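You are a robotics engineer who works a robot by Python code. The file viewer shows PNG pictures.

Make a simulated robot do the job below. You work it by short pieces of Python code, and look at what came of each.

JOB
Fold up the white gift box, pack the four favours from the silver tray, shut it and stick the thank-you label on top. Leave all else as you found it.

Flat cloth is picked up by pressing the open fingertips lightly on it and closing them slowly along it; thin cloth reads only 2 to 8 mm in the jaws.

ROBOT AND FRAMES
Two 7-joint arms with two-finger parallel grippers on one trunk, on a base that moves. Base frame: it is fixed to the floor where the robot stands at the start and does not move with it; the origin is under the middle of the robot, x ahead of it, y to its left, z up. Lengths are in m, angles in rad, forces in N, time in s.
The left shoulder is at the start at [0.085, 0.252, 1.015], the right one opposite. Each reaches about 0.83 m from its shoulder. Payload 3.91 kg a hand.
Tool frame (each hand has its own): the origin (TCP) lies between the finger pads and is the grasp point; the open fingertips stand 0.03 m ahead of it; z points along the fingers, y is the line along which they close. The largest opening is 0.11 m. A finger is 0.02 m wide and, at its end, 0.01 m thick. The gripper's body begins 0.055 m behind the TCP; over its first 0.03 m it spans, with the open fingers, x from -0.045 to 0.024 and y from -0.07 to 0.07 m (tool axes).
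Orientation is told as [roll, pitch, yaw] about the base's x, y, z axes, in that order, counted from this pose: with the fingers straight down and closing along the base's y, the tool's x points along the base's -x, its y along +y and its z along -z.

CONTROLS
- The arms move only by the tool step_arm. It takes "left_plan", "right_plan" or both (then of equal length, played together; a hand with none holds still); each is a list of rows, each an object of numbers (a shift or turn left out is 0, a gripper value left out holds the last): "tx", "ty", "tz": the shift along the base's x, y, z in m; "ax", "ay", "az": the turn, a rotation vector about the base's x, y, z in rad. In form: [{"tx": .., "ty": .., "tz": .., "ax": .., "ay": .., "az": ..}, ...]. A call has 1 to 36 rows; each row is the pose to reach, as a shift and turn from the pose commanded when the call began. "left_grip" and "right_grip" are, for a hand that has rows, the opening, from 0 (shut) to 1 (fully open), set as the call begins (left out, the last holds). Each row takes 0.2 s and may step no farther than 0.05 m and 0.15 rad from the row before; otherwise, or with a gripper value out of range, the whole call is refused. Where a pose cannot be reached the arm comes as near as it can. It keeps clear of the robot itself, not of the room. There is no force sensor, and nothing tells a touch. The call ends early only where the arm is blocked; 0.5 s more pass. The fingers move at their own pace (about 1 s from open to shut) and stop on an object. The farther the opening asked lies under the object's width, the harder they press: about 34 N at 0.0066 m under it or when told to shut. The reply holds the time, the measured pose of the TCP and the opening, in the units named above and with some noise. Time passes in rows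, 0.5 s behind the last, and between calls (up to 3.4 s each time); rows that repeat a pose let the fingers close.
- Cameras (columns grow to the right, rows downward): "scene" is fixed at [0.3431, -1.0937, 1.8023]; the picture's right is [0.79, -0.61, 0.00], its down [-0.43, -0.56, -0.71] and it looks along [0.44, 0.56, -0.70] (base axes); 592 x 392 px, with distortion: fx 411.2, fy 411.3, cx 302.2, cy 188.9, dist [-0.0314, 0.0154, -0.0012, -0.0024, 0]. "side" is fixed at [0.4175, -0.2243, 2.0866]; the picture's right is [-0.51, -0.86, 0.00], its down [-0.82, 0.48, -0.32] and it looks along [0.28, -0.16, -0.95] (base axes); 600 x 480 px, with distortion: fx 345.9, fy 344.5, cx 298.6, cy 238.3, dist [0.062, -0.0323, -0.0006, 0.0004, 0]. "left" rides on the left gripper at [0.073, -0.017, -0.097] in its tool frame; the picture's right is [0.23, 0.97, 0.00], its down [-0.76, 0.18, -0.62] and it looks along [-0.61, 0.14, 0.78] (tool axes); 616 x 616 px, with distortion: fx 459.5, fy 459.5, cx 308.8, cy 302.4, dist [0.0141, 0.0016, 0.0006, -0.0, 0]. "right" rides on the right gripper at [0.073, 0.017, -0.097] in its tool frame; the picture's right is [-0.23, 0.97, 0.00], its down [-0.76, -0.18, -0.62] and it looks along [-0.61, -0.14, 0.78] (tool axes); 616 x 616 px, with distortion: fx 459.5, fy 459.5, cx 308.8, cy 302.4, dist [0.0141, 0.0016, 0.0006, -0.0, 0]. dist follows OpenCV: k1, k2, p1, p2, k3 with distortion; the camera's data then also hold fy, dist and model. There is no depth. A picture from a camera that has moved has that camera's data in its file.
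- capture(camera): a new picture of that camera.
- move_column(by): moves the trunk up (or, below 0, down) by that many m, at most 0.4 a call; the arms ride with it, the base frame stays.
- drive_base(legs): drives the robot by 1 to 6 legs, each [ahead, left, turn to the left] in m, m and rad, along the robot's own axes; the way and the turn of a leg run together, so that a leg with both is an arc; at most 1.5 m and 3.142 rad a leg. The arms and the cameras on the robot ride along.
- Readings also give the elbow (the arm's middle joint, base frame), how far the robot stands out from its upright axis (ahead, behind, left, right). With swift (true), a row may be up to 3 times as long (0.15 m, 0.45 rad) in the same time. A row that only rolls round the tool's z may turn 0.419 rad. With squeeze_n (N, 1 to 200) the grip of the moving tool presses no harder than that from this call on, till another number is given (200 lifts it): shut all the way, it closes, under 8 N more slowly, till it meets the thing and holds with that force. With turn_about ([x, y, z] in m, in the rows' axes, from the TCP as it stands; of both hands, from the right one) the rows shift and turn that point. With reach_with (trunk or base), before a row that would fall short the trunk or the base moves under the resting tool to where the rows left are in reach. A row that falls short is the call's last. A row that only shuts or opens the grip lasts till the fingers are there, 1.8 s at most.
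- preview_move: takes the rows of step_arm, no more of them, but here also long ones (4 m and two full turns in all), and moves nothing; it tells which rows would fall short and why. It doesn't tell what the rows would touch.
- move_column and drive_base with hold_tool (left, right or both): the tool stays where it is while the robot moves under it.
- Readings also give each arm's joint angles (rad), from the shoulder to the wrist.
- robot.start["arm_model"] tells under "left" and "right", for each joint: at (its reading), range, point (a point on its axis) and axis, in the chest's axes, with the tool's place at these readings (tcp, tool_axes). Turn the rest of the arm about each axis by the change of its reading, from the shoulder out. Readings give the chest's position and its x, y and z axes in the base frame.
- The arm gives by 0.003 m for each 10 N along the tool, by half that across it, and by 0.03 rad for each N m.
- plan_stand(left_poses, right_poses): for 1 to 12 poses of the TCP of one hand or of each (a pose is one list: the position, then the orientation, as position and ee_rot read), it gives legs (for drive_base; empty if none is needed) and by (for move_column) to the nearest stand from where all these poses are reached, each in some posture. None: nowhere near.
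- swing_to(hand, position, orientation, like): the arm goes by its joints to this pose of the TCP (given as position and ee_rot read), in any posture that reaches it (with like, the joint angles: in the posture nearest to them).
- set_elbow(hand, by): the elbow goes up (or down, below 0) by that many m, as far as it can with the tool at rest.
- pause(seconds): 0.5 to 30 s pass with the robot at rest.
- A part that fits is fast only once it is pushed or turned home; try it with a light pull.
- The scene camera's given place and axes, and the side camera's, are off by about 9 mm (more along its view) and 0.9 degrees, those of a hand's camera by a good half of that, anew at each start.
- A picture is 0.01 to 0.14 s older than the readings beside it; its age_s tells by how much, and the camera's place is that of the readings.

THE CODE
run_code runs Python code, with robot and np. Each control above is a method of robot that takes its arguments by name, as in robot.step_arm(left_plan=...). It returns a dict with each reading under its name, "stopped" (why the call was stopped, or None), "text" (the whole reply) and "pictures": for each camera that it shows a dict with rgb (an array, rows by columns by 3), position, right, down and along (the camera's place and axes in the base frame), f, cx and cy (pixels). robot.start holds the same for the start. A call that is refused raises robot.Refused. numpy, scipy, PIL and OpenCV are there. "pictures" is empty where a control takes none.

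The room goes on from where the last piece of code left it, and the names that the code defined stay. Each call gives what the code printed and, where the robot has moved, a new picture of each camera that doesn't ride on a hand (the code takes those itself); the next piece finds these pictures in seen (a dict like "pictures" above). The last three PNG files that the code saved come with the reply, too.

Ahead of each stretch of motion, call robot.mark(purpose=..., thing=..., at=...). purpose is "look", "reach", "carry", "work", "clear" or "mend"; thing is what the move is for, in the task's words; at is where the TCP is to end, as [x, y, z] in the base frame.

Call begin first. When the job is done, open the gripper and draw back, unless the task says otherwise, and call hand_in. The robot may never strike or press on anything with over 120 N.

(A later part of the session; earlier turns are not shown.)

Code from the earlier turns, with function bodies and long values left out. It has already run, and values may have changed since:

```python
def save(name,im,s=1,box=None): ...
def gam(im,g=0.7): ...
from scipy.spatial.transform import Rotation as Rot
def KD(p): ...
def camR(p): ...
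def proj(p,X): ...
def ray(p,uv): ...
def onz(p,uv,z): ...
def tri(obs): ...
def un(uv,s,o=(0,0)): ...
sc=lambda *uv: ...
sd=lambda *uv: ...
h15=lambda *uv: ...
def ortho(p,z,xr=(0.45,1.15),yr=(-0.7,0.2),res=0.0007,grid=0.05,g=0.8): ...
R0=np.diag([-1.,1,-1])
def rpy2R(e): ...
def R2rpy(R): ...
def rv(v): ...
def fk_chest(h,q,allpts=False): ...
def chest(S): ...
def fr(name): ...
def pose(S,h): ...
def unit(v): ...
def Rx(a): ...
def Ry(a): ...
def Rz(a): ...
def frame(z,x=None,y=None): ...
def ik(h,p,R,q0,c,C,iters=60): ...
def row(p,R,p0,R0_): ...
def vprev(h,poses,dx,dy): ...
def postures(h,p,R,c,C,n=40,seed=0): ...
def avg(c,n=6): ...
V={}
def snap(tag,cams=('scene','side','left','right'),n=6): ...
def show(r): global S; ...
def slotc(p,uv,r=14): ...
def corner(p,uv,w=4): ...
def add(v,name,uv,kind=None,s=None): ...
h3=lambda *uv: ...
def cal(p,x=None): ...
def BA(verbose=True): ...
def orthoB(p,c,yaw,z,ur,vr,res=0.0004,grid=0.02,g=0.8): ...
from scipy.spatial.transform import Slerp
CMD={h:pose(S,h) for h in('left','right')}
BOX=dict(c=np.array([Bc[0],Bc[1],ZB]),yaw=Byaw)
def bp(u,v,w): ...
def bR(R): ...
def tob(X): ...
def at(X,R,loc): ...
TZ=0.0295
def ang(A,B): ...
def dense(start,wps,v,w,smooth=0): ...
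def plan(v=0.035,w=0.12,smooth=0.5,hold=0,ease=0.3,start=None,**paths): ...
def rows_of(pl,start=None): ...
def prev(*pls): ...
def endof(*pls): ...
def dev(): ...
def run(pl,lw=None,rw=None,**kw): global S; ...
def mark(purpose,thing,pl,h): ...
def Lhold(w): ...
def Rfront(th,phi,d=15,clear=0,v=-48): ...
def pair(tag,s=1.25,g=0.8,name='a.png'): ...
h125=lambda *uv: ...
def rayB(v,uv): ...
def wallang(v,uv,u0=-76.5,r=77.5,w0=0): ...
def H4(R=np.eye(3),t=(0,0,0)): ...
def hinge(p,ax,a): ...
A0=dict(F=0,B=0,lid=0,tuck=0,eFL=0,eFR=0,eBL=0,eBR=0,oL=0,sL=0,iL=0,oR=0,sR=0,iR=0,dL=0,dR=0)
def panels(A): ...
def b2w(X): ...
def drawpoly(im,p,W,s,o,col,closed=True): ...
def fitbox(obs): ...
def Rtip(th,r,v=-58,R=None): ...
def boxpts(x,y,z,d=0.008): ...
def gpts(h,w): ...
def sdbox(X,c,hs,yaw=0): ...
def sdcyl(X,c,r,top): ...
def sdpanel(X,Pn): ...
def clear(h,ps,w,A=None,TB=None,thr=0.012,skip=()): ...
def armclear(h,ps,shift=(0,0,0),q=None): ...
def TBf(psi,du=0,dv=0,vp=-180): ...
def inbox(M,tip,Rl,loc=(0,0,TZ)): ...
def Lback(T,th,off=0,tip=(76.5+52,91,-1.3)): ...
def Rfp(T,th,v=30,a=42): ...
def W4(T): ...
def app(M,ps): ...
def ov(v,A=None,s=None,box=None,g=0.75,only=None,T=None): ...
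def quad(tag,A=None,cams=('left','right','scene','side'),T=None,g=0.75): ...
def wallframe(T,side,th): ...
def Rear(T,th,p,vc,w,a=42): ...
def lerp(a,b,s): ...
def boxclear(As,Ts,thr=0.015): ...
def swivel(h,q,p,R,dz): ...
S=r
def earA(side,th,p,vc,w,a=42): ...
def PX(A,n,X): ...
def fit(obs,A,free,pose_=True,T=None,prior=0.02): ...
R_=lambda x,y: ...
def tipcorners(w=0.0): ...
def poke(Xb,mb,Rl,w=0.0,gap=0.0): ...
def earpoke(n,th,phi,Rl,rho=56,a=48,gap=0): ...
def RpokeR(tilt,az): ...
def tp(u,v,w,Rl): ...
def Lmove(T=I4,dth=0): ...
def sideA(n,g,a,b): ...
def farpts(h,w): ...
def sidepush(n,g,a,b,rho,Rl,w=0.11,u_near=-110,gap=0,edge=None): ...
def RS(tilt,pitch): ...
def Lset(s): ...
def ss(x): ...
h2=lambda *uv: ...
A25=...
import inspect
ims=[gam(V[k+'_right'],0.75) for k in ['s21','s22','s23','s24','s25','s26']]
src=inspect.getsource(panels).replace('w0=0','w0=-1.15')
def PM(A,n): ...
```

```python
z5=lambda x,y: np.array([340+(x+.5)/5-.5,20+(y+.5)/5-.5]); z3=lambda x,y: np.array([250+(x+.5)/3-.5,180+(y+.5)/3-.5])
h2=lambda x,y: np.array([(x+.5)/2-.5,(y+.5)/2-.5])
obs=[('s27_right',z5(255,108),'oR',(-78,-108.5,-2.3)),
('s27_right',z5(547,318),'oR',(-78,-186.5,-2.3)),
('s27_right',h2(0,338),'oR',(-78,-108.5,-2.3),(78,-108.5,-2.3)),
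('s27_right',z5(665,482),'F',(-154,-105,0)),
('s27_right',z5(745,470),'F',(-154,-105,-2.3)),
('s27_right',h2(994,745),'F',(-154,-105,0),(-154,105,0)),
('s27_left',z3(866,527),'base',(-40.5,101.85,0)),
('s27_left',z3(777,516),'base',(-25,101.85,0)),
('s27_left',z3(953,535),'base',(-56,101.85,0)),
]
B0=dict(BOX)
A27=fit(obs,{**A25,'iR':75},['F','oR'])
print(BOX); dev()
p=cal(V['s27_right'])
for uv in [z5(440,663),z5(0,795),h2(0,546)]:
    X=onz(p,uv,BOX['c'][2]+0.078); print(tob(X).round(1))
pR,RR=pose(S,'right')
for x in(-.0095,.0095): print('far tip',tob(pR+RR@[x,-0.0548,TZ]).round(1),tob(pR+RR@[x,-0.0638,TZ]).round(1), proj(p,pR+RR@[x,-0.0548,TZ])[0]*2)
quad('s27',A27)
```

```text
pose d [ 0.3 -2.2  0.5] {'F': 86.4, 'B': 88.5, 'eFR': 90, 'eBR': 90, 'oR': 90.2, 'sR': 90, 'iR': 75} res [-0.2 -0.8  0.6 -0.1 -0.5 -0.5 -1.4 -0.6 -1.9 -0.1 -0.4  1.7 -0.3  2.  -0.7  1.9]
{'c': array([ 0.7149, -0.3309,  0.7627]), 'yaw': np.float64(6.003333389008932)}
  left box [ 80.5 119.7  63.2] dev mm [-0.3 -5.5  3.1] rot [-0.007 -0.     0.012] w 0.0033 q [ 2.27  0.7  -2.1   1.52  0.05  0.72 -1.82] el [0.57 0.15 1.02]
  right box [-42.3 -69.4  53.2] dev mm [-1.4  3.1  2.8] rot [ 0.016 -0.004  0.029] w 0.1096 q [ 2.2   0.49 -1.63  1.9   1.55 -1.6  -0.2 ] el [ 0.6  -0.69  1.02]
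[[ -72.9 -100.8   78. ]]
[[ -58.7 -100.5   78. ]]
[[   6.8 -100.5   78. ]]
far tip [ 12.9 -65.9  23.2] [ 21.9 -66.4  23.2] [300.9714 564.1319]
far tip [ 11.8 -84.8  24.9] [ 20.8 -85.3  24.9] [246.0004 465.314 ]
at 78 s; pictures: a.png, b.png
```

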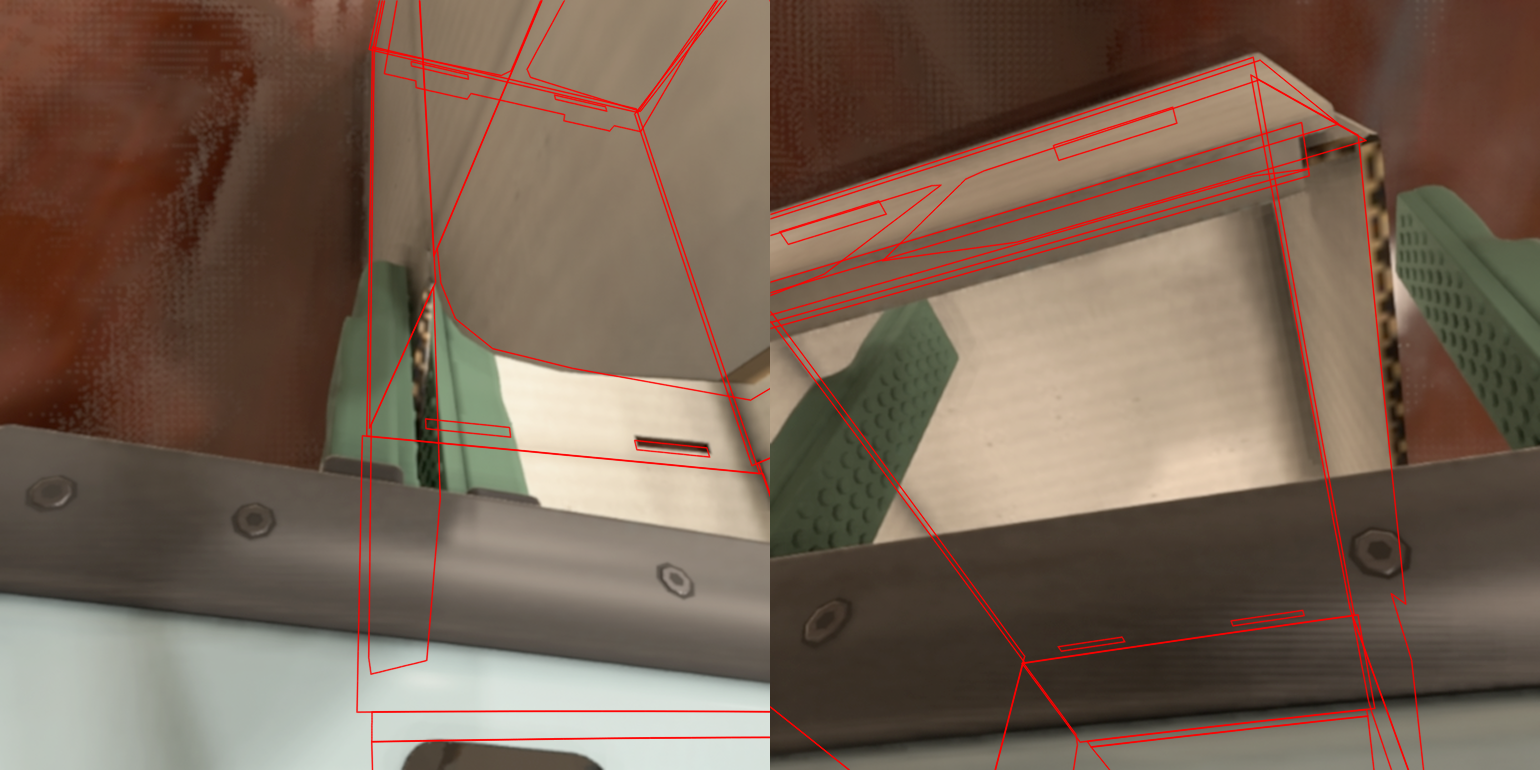

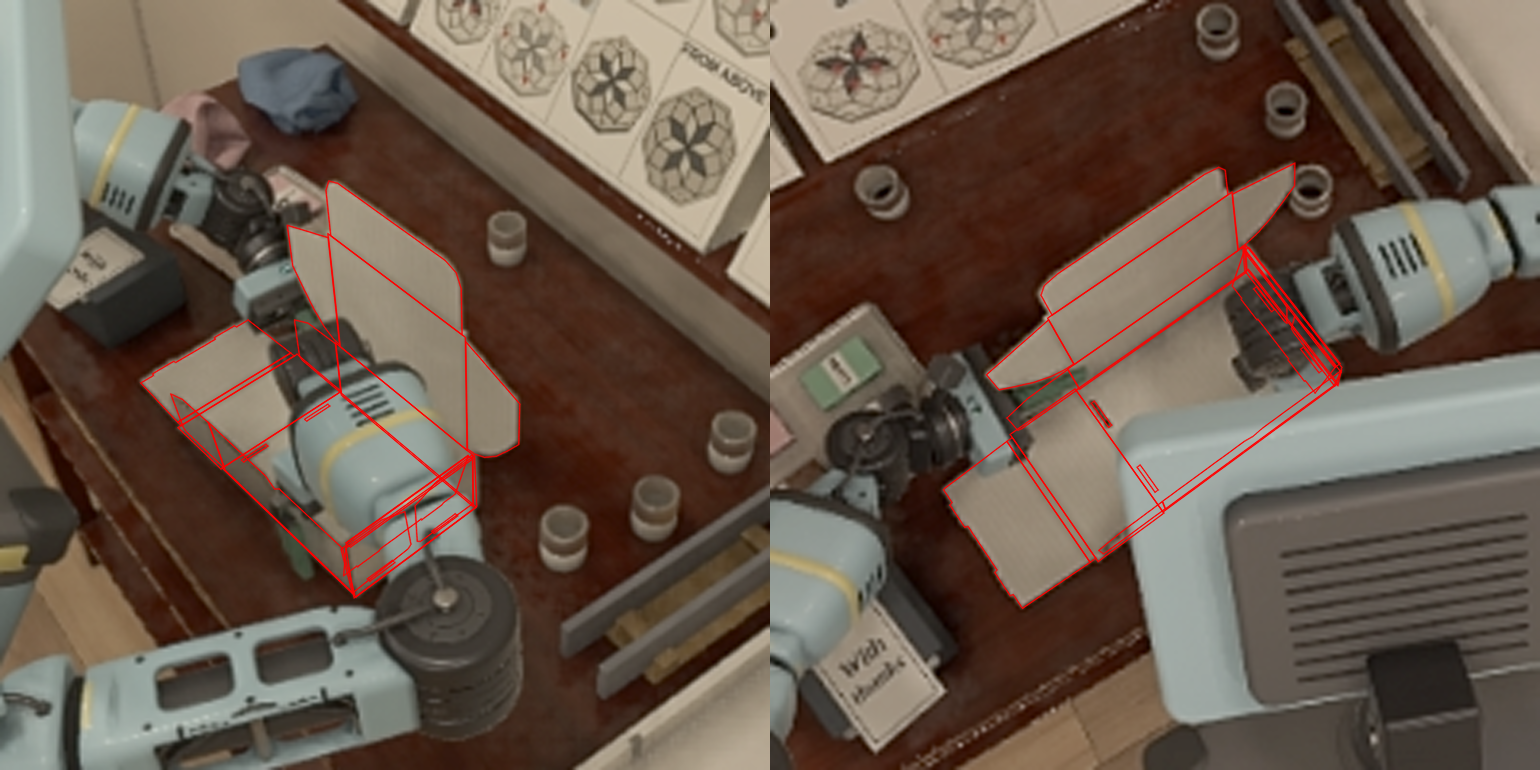

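```python
def Rw(yaw,tilt=0,pitch=0): return Ry(-pitch)@Rx(tilt)@Rz(yaw)@R0
Rb=Rz(-BOX['yaw'])@CMD['right'][1]
print(Rot.from_matrix(Rb@R0.T).as_euler('zxy',degrees=True), Rw(90,-6).round(3), Rw(180,0,6).round(3))
Cl=(0.0095,-0.055,TZ)
print('C cmd',tob(CMD['right'][0]+CMD['right'][1]@np.array(Cl)).round(1))
# left: turn to match the wall, relax
pL,RL=pose(S,'left'); yb=Rz(-BOX['yaw'])@RL[:,1]; dyaw=np.degrees(np.arctan2(yb[1],-yb[0])); print('L skew',dyaw, yb)
piv=bp(77.8,100,55)
def Lturn(a,k):
    p=CMD['left'][0]+(pL-np.array([0,0,0.0015])-CMD['left'][0])*k
    return (piv+Rz(a)@(p-piv),Rz(a)@RL)
pathL=[Lturn(dyaw,0.5)+(0.004,),Lturn(dyaw,1.0)+(0.002,)]
wp=[]
Rs=Slerp([0,1],Rot.from_matrix([Rb,Rw(180,0,6)]))
C0=tob(CMD['right'][0]+CMD['right'][1]@np.array(Cl))
plA=plan(left=pathL,right=[at(bp(11,-81,25),bR(Rs(0.02).as_matrix()),Cl)+(0.002,)],w=0.04,smooth=0.3)
for s in np.linspace(0.1,1,10):
    C=np.array([11,-81,25])+np.array([-16,15,3])*np.array([min(1,s*1.6),s**0.7,s])
    wp.append(at(bp(*C),bR(Rs(s).as_matrix()),Cl))
plB=plan(right=wp,start=endof(plA),w=0.11,v=0.02)
prev(plA,plB)
A27['iR']=62
clear('right',plB['right'],0.11,A27,thr=0.02,skip=('iR',))
print([tob(p).round(0) for p,R in plB['right'][::4]], tob(plB['right'][-1][0]))
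print([tob(p).round(1) for p,R in plA['left']])
```

```text
[84.8345 -5.9758  0.5392] [[-0.    -1.     0.   ]
 [-0.995  0.    -0.105]
 [ 0.105 -0.    -0.995]] [[ 0.995 -0.     0.105]
 [-0.    -1.     0.   ]
 [ 0.105 -0.    -0.995]]
C cmd [ 12.4 -90.1  22. ]
L skew 5.141604996711008 [-0.9956  0.0896  0.0258]
rows [5, 17] -> every row is in reach
right close: cam-dR 11@16, f+-eFR 20@4
[array([-45., -68.,  53.]), array([-52., -82.,  54.]), array([ -50., -103.,   55.]), array([ -33., -116.,   56.]), array([ -18., -121.,   56.])] [ -17.5315 -121.       56.3454]
[array([ 80.8, 124.5,  60.3]), array([ 80. , 123.6,  60.6]), array([ 79.1, 122.5,  60.9]), array([ 78.8, 121. ,  61.4]), array([ 78.8, 119.8,  61.7])]
at 78 s; pictures: scene, side
```

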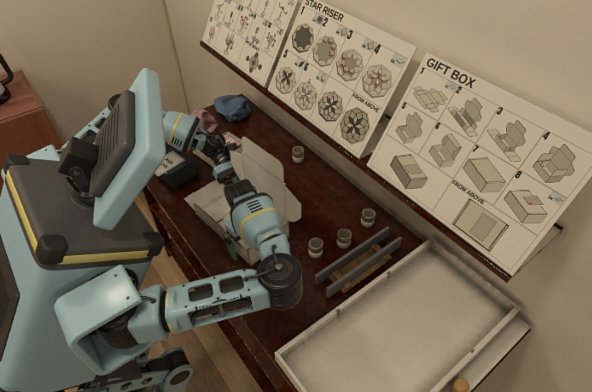

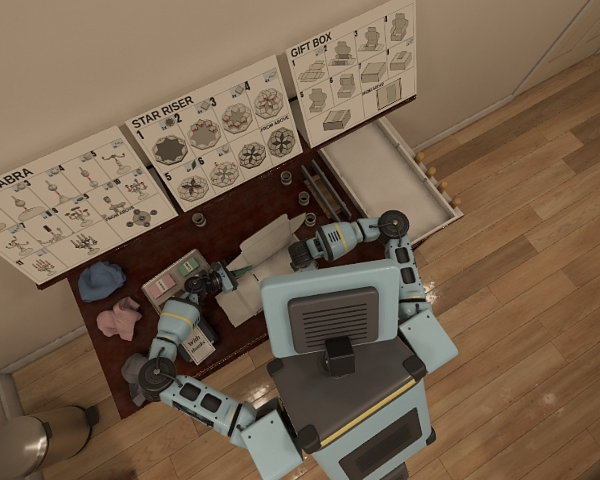

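```python
def cat(*pls,start=None):
    hs={h for pl in pls for h in pl}; allp={h:[] for h in hs}; cur=dict(start or CMD)
    for pl in pls:
        n=len(next(iter(pl.values())))
        for h in hs:
            allp[h]+=list(pl.get(h,[cur[h]]*n)); cur[h]=allp[h][-1]
    return allp
pl=cat(plA,plB)
mark('reach','right side wall of the gift box',pl,'right')
run(pl)
snap('s28'); quad('s28',{**A27,'iR':55})
```

```text
EXTRA ["left joints allow a turn about the tool's z of: [1.92, -5.236]", "right joints allow a turn about the tool's z of: [4.887, -1.047]"]
t 83.0 chest [ 0.2774 -0.3047  1.0269]
  left box [ 77.4 119.1  62. ] dev mm [-1.3 -0.9  0.3] rot [0.004 0.001 0.007] w 0.0025 q [ 2.28  0.75 -2.09  1.62  0.06  0.59 -1.8 ] el [0.55 0.16 1.03]
  right box [ -19.8 -121.5   55.8] dev mm [-2.2 -0.7 -0.5] rot [0.003 0.005 0.002] w 0.11 q [ 2.21  0.68 -1.62  1.95  1.49 -1.49 -1.97] el [ 0.57 -0.74  1.02]
at 83 s; pictures: scene, side, a.png, b.png
```

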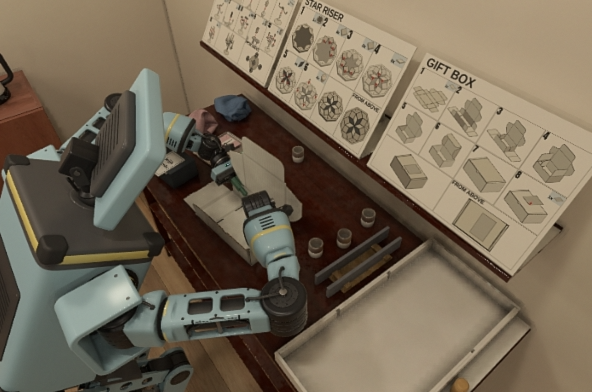

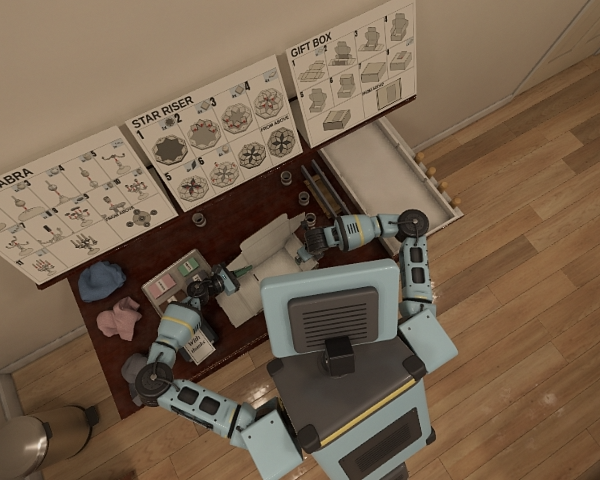

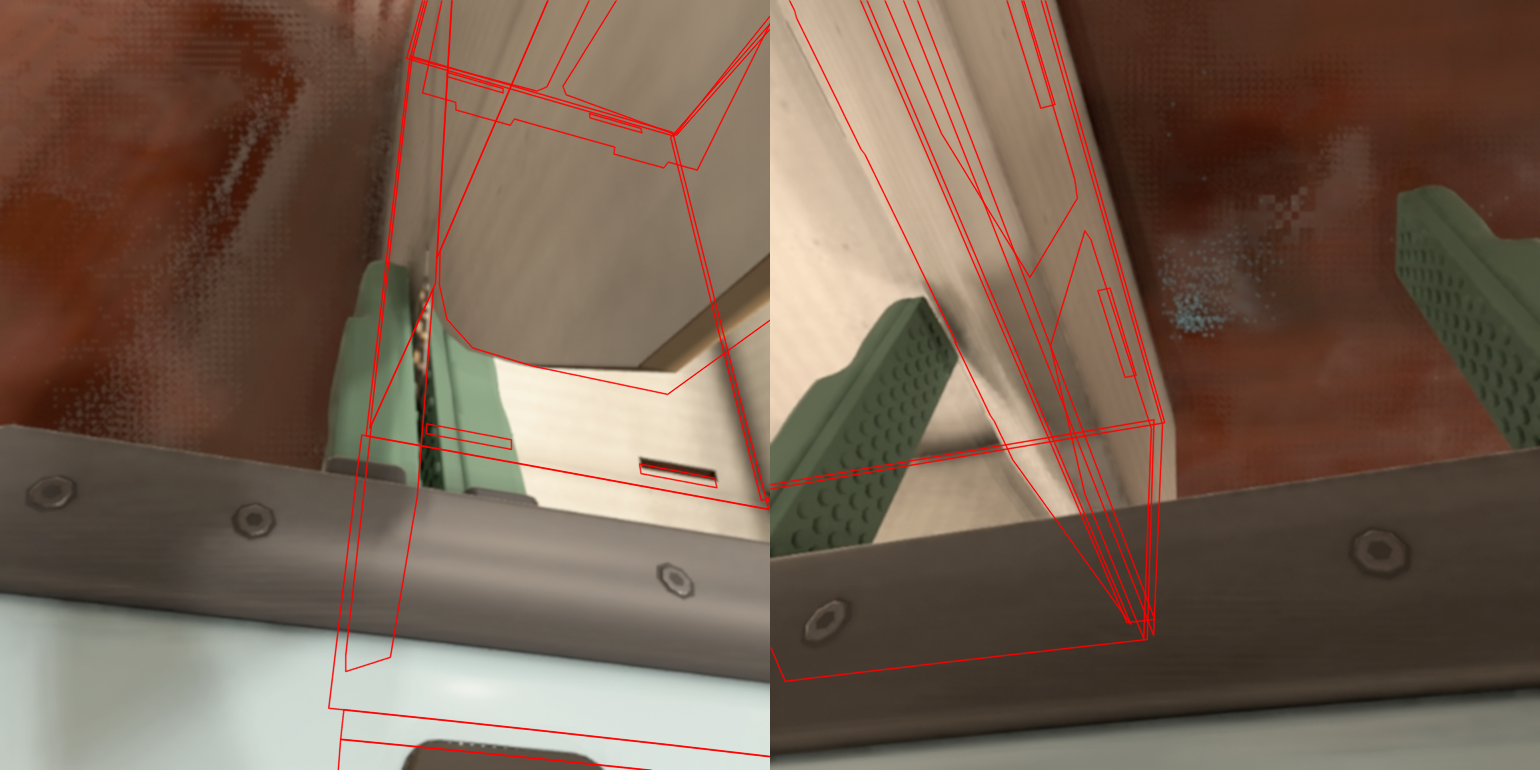

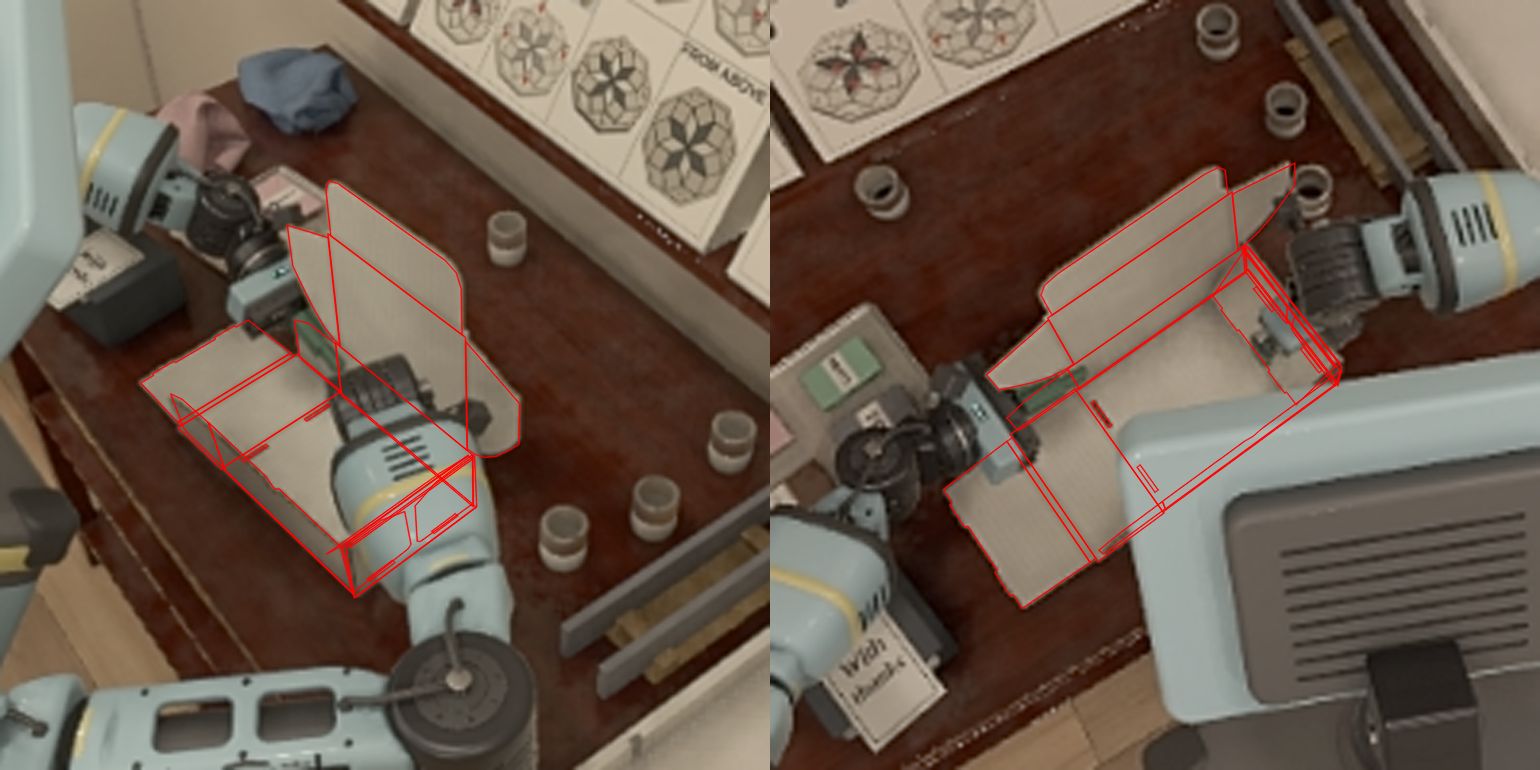

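```python
im=gam(V['s28_right'],1.0).astype(float)
save('a.png',im.astype(np.uint8),2.5,(0,0,400,450))
save('b.png',gam(V['s28_left'],0.7),3,(250,180,616,420))
```

```text
at 83 s; pictures: a.png, b.png
```

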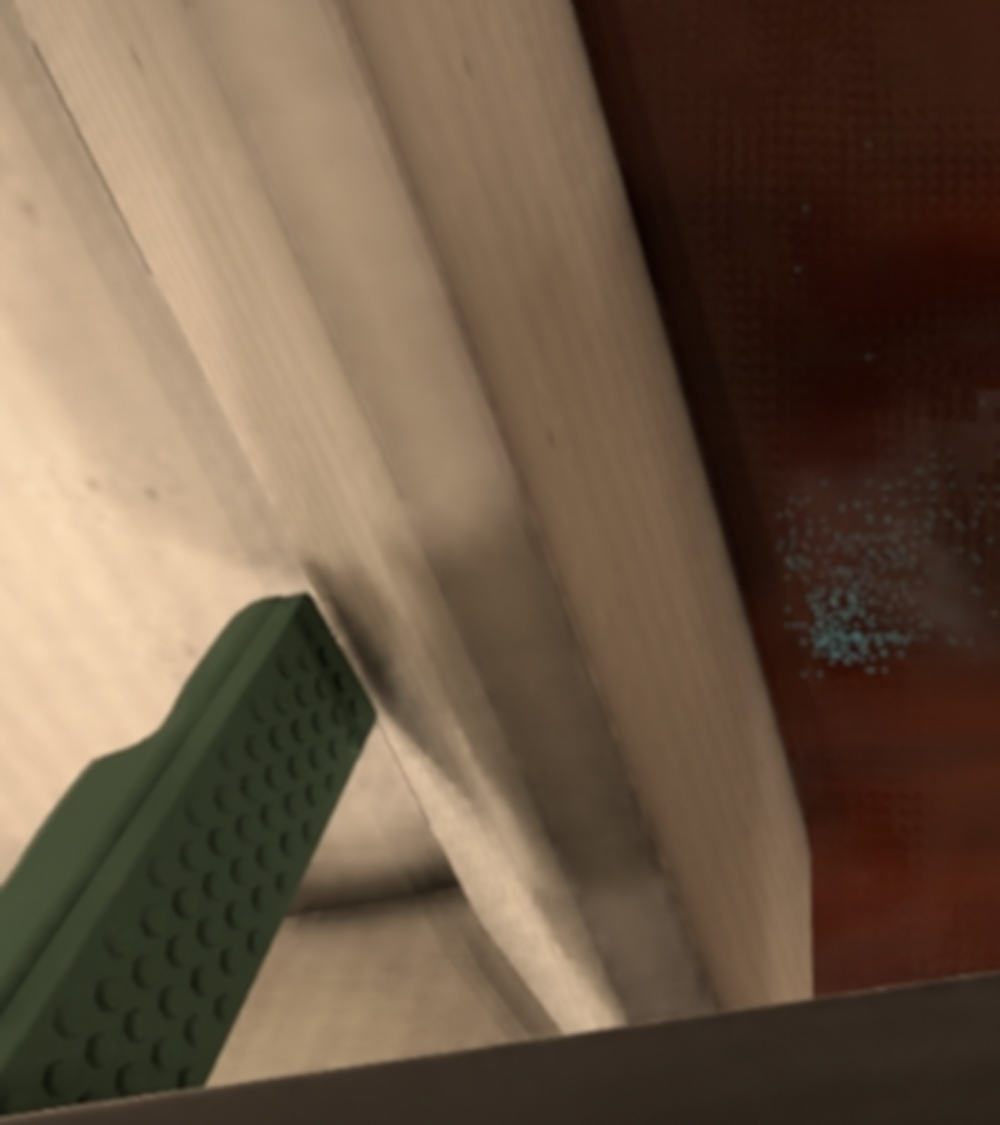

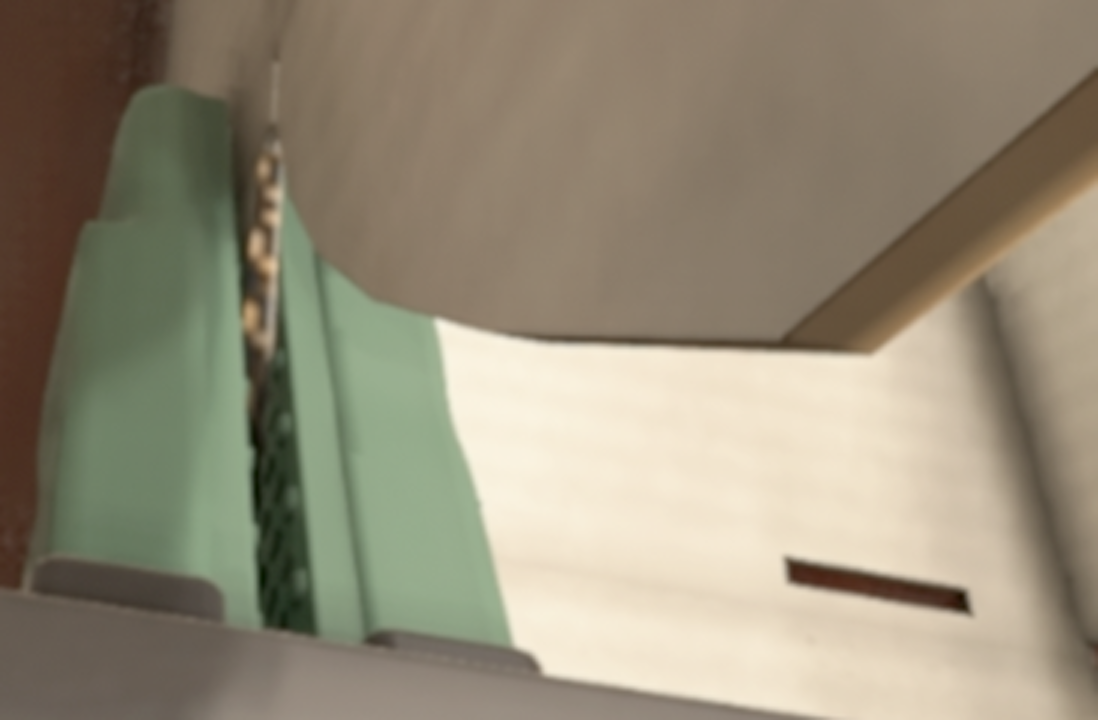

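```python
h25=lambda x,y: np.array([(x+.5)/2.5-.5,(y+.5)/2.5-.5])
eo=((-78,-108.5,-2.3),(78,-108.5,-2.3)); et=((-78,-186.5,-2.3),(78,-186.5,-2.3)); ei=((-74,-193,-2.3),(74,-193,-2.3)); eb=((-71,-269,-2.3),(71,-269,-2.3))
obs=[('s28_right',h25(574,0),'oR',*eo),('s28_right',h25(740,588),'oR',*eo),('s28_right',h25(809,848),'oR',(-78,-108.5,-2.3)),
('s28_right',h25(812,995),'oR',(-78,-108.5,-2.3),(-78,-186.5,-2.3)),
('s28_right',h25(345,5),'oR',*et),('s28_right',h25(538,530),'oR',*et),('s28_right',h25(718,1005),'oR',*et),
('s28_right',h25(190,5),'iR',*ei),('s28_right',h25(420,550),'iR',*ei),('s28_right',h25(627,1022),'iR',*ei),
('s28_right',h25(225,410),'iR',*eb),('s28_right',h25(400,760),'iR',*eb),
('s28_left',z3(878,586),'base',(-40.5,101.85,0)),
('s28_left',z3(787,569),'base',(-25,101.85,0)),
('s28_left',z3(969,603),'base',(-56,101.85,0)),
]
A28=fit(obs,{**A27,'iR':55},['oR','sR','iR'])
print(BOX); dev()
Rs6=Rw(180,0,6)
c1=tp(-14,-98,27,Rs6); c2=tp(-14,-100,18,Rs6); c3=tp(-14,-100,9,Rs6)
print(tob(CMD['right'][0]+CMD['right'][1]@[0,0,TZ]))
save('a.png',np.concatenate([ov('s28_left',A28),ov('s28_right',A28)],1))
```

```text
pose d [-0.3 -2.1  0.2] {'F': 86.4, 'B': 88.5, 'eFR': 90, 'eBR': 90, 'oR': 90.1, 'sR': 89.2, 'iR': 55.2} res [-0.8 -0.2  0.4 -0.8 -0.3 -0.2 -0.2  0.4  0.2 -0.3  0.2 -0.1  0.1  0.2  0.5  0.2  0.5 -0.1  0.4]
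{'c': array([ 0.7149, -0.3331,  0.7627]), 'yaw': np.float64(6.235665683004245)}
  left box [ 78.1 120.9  62. ] dev mm [-1.3 -0.9  0.3] rot [0.004 0.001 0.007] w 0.0025 q [ 2.28  0.75 -2.09  1.62  0.06  0.59 -1.8 ] el [0.55 0.16 1.03]
  right box [ -20.  -119.3   55.8] dev mm [-2.2 -0.7 -0.5] rot [0.003 0.005 0.002] w 0.11 q [ 2.21  0.68 -1.62  1.95  1.49 -1.49 -1.97] el [ 0.57 -0.74  1.02]
[ -14.6535 -118.8479   27.007 ]
at 83 s; pictures: a.png
```

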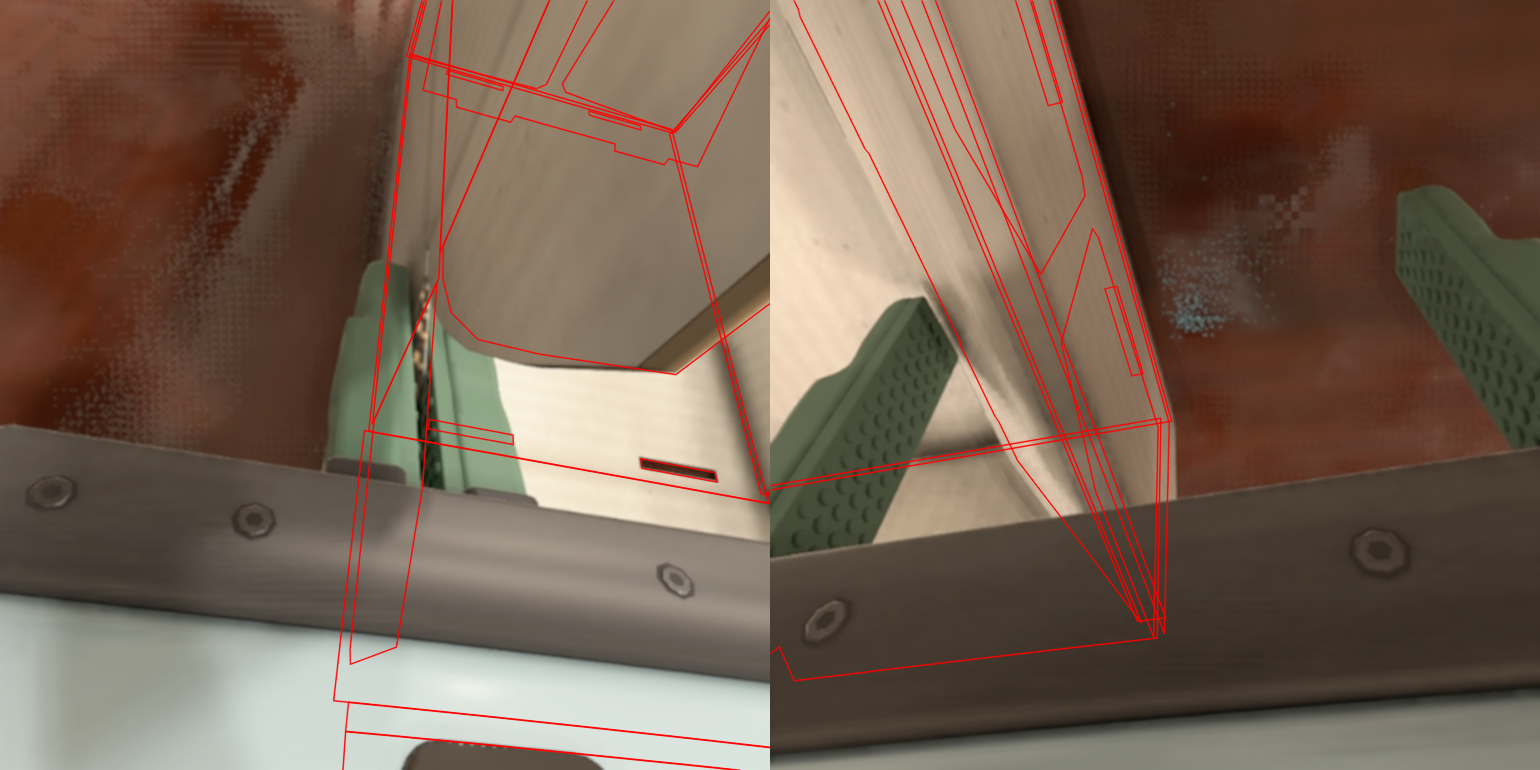

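```python
pl={'right':[tp(-14,v,z,Rs6) for v,z in[(-109.5,27),(-100.5,26),(-100,22),(-100,16),(-100,11),(-100,9.5)]]}
mark('work','right inner wall of the gift box',pl,'right')
run(pl,rw=0.045)
snap('s29',cams=('left','right')); 
save('a.png',np.concatenate([ov('s29_left',{**A28,'iR':71}),ov('s29_right',{**A28,'iR':71})],1))
```

```text
EXTRA ["right joints allow a turn about the tool's z of: [4.887, -1.047]"]
t 84.5 chest [ 0.278  -0.3032  1.0266]
  left box [ 78.  120.6  62. ] dev mm [-1.4 -1.2  0.3] rot [0.005 0.001 0.005] w 0.0025 q [ 2.29  0.75 -2.09  1.62  0.05  0.59 -1.8 ] el [0.55 0.16 1.03]
  right box [-17.6 -99.9  40.8] dev mm [-0.5  0.   2. ] rot [0.003 0.001 0.006] w 0.045 q [ 2.19  0.62 -1.66  1.93  1.46 -1.46 -1.94] el [ 0.58 -0.73  1.01]
at 85 s; pictures: scene, side, a.png
```

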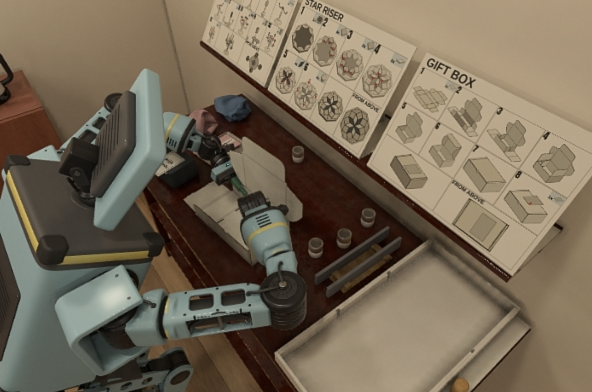

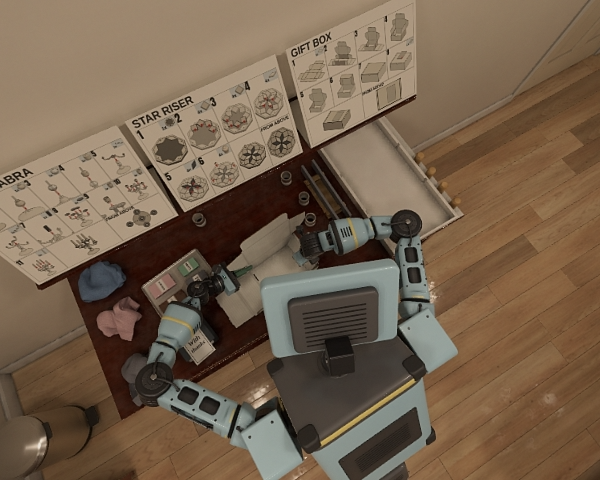

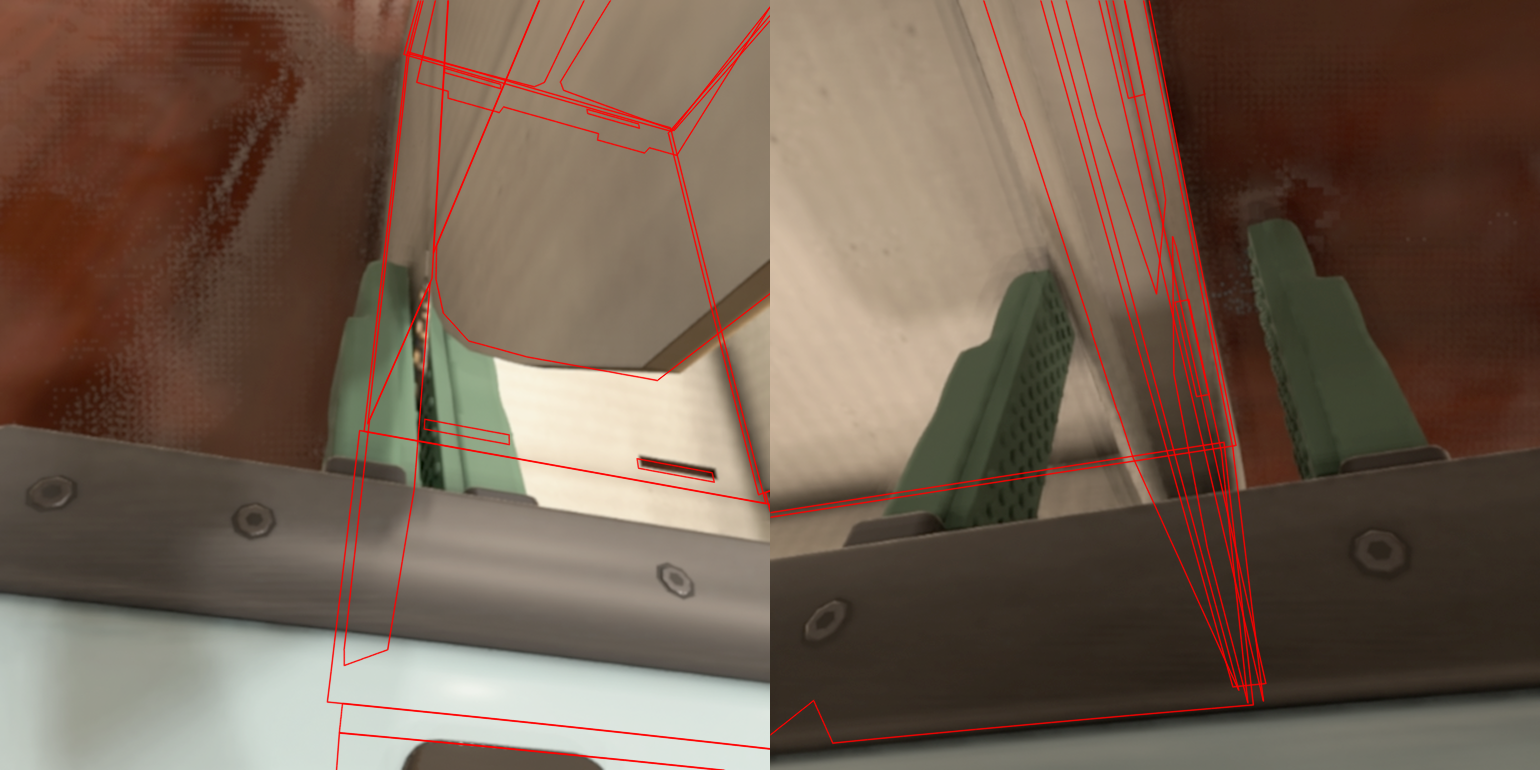

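```python
pl={'right':[tp(-14,v,9.5,Rs6) for v in(-103,-105,-105,-105)]}
mark('work','right inner wall of the gift box',pl,'right')
run(pl,rw=0.0,squeeze_n=200)
snap('s30',cams=('left','right')); 
save('a.png',np.concatenate([ov('s30_left',{**A28,'iR':90}),ov('s30_right',None)],1))
```

```text
EXTRA ["right joints allow a turn about the tool's z of: [4.887, -1.047]"]
t 85.5 chest [ 0.2779 -0.303   1.0266]
  left box [ 78.1 121.2  62.1] dev mm [-1.4 -0.6  0.4] rot [ 0.005 -0.001  0.003] w 0.0025 q [ 2.29  0.75 -2.09  1.62  0.05  0.58 -1.8 ] el [0.55 0.16 1.03]
  right box [ -17.4 -103.5   39.4] dev mm [-0.5  1.5  0.6] rot [ 0.001 -0.001  0.006] w 0.0086 q [ 2.19  0.64 -1.66  1.94  1.46 -1.46 -1.95] el [ 0.58 -0.73  1.02]
at 85 s; pictures: scene, side, a.png
```

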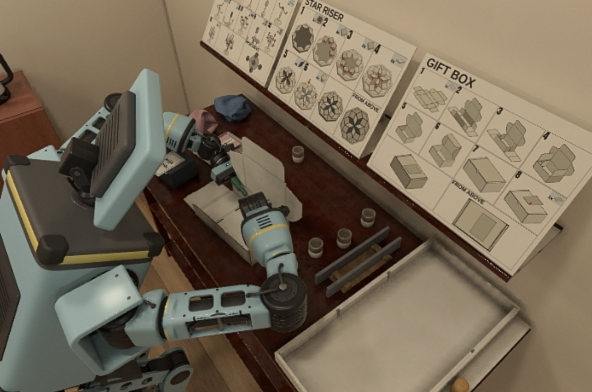

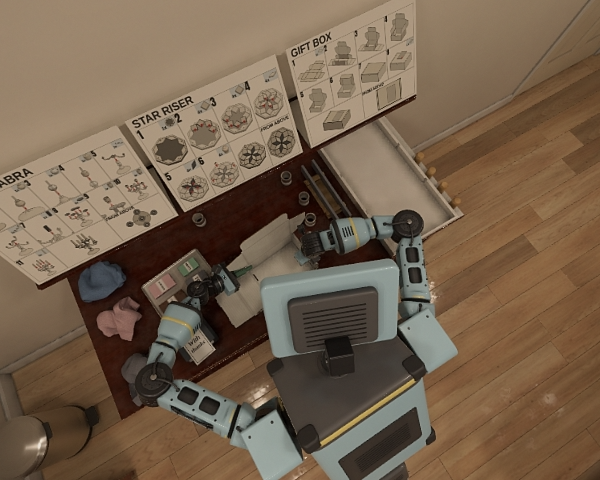

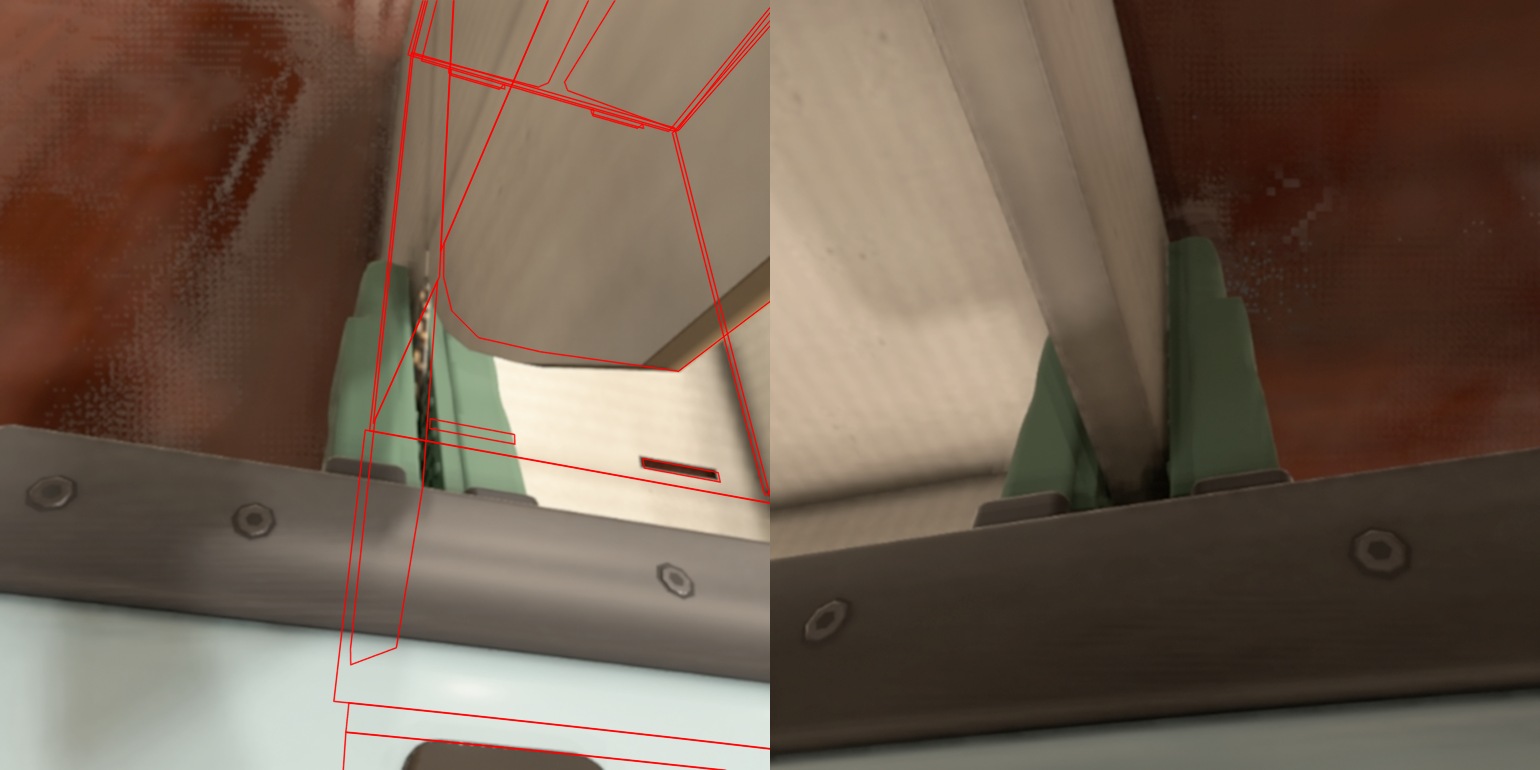

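```python
print(S['text'])
def edgeprof(v,y,x0,x1):
    im=V[v]['rgb'].astype(float).mean(2); r=im[y-1:y+2,x0:x1].mean(0); g=np.gradient(r); return r,g
import matplotlib; matplotlib.use('Agg'); import matplotlib.pyplot as plt
fig,ax=plt.subplots(3,2,figsize=(14,9))
for j,v in enumerate(['s29_right','s30_right']):
    for i,y in enumerate([20,120,220]):
        r,g=edgeprof(v,y,90,340); ax[i,j].plot(np.arange(90,340),r); 
        p=cal(V[v])
        for sR,col in((90,'r'),(70,'g')):
            A={**A28,'sR':sR,'iR':180-sR if j else 161-sR}
            for n,e in(('oR',eo),('oR',et),('iR',ei)):
                X=b2w((np.c_[np.linspace(e[0],e[1],200),np.ones(200)]@PM(A,n).T)[:,:3]); uv=proj(p,X); ok=(np.abs(uv[:,0]-300)<400)&(np.abs(uv[:,1]-200)<400); uv=uv[ok]; o=np.argsort(uv[:,1])
                ax[i,j].axvline(np.interp(y,uv[o,1],uv[o,0]),color=col,lw=0.7)
plt.tight_layout(); plt.savefig('b.png'); plt.close()
save('a.png',gam(V['s30_right'],1.0),2.5,(50,0,450,450))
```

```text
t: 85.5
left_position: [0.7793, -0.2041, 0.8248]
left_ee_rot: [0.065, 1.194, 1.739]
left_gripper_width: 0.0025
left_joint angles: [2.286, 0.75, -2.093, 1.621, 0.054, 0.585, -1.799]
left_elbow: [0.5525, 0.1575, 1.0277]
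right_position: [0.7088, -0.4378, 0.8021]
right_ee_rot: [-0.001, 0.106, -3.027]
right_gripper_width: 0.0086
right_joint angles: [2.19, 0.637, -1.655, 1.937, 1.456, -1.457, -1.946]
right_elbow: [0.5787, -0.7291, 1.0165]
right joints allow a turn about the tool's z of: [4.887, -1.047]
trunk travel left (down, up): [-0.274, 0.241]
robot x, y, heading: [0.2099, -0.3078, -0.001]
stands out: [0.624, 0.319, 0.539, 0.49]
chest position: [0.2779, -0.303, 1.0266]
chest axes: [[0.8199, 0.0009, -0.5725], [-0.0011, 1.0, -0.0001], [0.5725, 0.0007, 0.8199]]
Traceback (most recent call last):
  File "code72", line 4, in <module>
    import matplotlib; matplotlib.use('Agg'); import matplotlib.pyplot as plt
    ^^^^^^^^^^^^^^^^^
ModuleNotFoundError: No module named 'matplotlib'
at 85 s; pictures: none, as the robot has not moved
```

```python
def edgex(v,y,x0,x1):
    im=V[v]['rgb'].astype(float).mean(2); r=im[y-1:y+2,x0:x1].mean(0); g=np.abs(np.gradient(r)); 
    pk=[i for i in range(1,len(g)-1) if g[i]>g[i-1] and g[i]>=g[i+1] and g[i]>1.2]
    return [(round(x0+i+0.5*(g[i-1]-g[i+1])/(g[i-1]-2*g[i]+g[i+1]),1),round(float(np.gradient(r)[i]),1)) for i in pk]
for j,v in enumerate(['s29_right','s30_right']):
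    p=cal(V[v])
    for y in [20,120,220]:
        print(v,y,[(float(a),b) for a,b in edgex(v,y,90,345)])
        for sR in (90,70):
            A={**A28,'sR':sR,'iR':180-sR if j else 161-sR}; out=[]
            for n,e in(('iR',ei),('sR',ei),('sR',et),('oR',et),('oR',eo)):
                X=b2w((np.c_[np.linspace(e[0],e[1],200),np.ones(200)]@PM(A,n).T)[:,:3]); uv=proj(p,X); ok=(np.abs(uv[:,0]-300)<400)&(np.abs(uv[:,1]-200)<400); uv=uv[ok]; o=np.argsort(uv[:,1])
                out.append(round(float(np.interp(y,uv[o,1],uv[o,0])),1))
            print('   model',sR,out)
save('a.png',np.concatenate([gam(V['s29_right'],1.0)[:450,80:400],gam(V['s30_right'],1.0)[:450,80:400]],1),2.4)
```

```text
s29_right 20 [(96.0, -1.7), (101.9, 1.3), (109.2, -2.0), (115.4, 2.4), (137.4, -3.3), (148.7, -3.3), (152.8, 1.7), (155.4, -4.7), (158.0, 12.7), (180.8, -1.3), (183.5, 1.3), (187.3, -1.7), (194.5, -1.7), (203.1, 2.0), (265.3, -2.3), (273.2, -4.8), (279.5, 3.2), (298.8, -2.7), (304.0, -21.7), (320.2, 1.4)]
   model 90 [209.7, 218.0, 276.6, 287.8, 311.5]
   model 70 [208.9, 221.2, 280.2, 287.8, 311.5]
s29_right 120 [(144.8, -1.3), (174.3, -2.7), (178.3, 1.3), (185.3, -3.1), (193.2, 5.4), (203.2, -1.2), (206.0, -1.5), (212.0, 1.3), (221.3, -2.1), (228.9, -3.7), (233.9, -2.0), (295.4, -2.9), (299.0, -3.4), (302.3, 2.8), (318.4, -1.4), (325.0, -19.1)]
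   model 90 [239.0, 246.4, 299.1, 309.1, 330.4]
   model 70 [238.2, 249.3, 302.3, 309.1, 330.4]
s29_right 220 [(174.4, -2.2), (177.9, -1.8), (179.7, -1.7), (185.1, -2.3), (199.0, -7.9), (221.2, -3.1), (225.9, -1.6), (229.3, 6.0), (232.3, 6.1), (250.5, 3.1), (254.0, 1.4), (262.2, 1.7), (266.0, -1.4), (321.7, -5.8), (325.5, 3.4), (341.3, -2.6)]
   model 90 [268.2, 274.8, 321.6, 330.5, 349.4]
   model 70 [267.5, 277.4, 324.5, 330.5, 349.4]
s30_right 20 [(119.4, -1.2), (127.8, -7.7), (131.4, 2.9), (135.4, -1.9), (203.3, -1.9), (208.2, -5.9), (216.4, 1.6), (218.9, 1.3), (239.5, 1.3), (248.2, 1.2), (262.6, -1.4), (271.9, -2.5), (278.1, -18.3), (295.6, 1.4)]
   model 90 [149.2, 155.9, 213.0, 225.1, 282.2]
   model 70 [146.2, 156.9, 216.6, 225.1, 282.2]
s30_right 120 [(166.3, -8.6), (173.3, -2.1), (176.9, -1.3), (234.2, -1.5), (238.4, -4.5), (241.0, 1.7), (291.8, -1.2), (301.5, -16.6), (320.0, 1.3)]
   model 90 [184.5, 190.6, 241.9, 252.7, 304.1]
   model 70 [181.8, 191.4, 245.1, 252.7, 304.1]
s30_right 220 [(155.2, -1.2), (159.0, -1.3), (178.4, -1.4), (205.0, -7.7), (211.8, -2.7), (269.1, -4.7), (272.4, 2.0), (275.6, 1.3), (290.7, -1.2), (309.5, -3.9), (312.7, -4.4), (316.0, 2.1), (318.7, -6.2), (327.6, 1.8), (330.7, -1.7), (334.1, 1.6)]
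   model 90 [219.7, 225.1, 270.7, 280.3, 326.0]
   model 70 [217.3, 225.9, 273.5, 280.3, 326.0]
at 85 s; pictures: a.png
```

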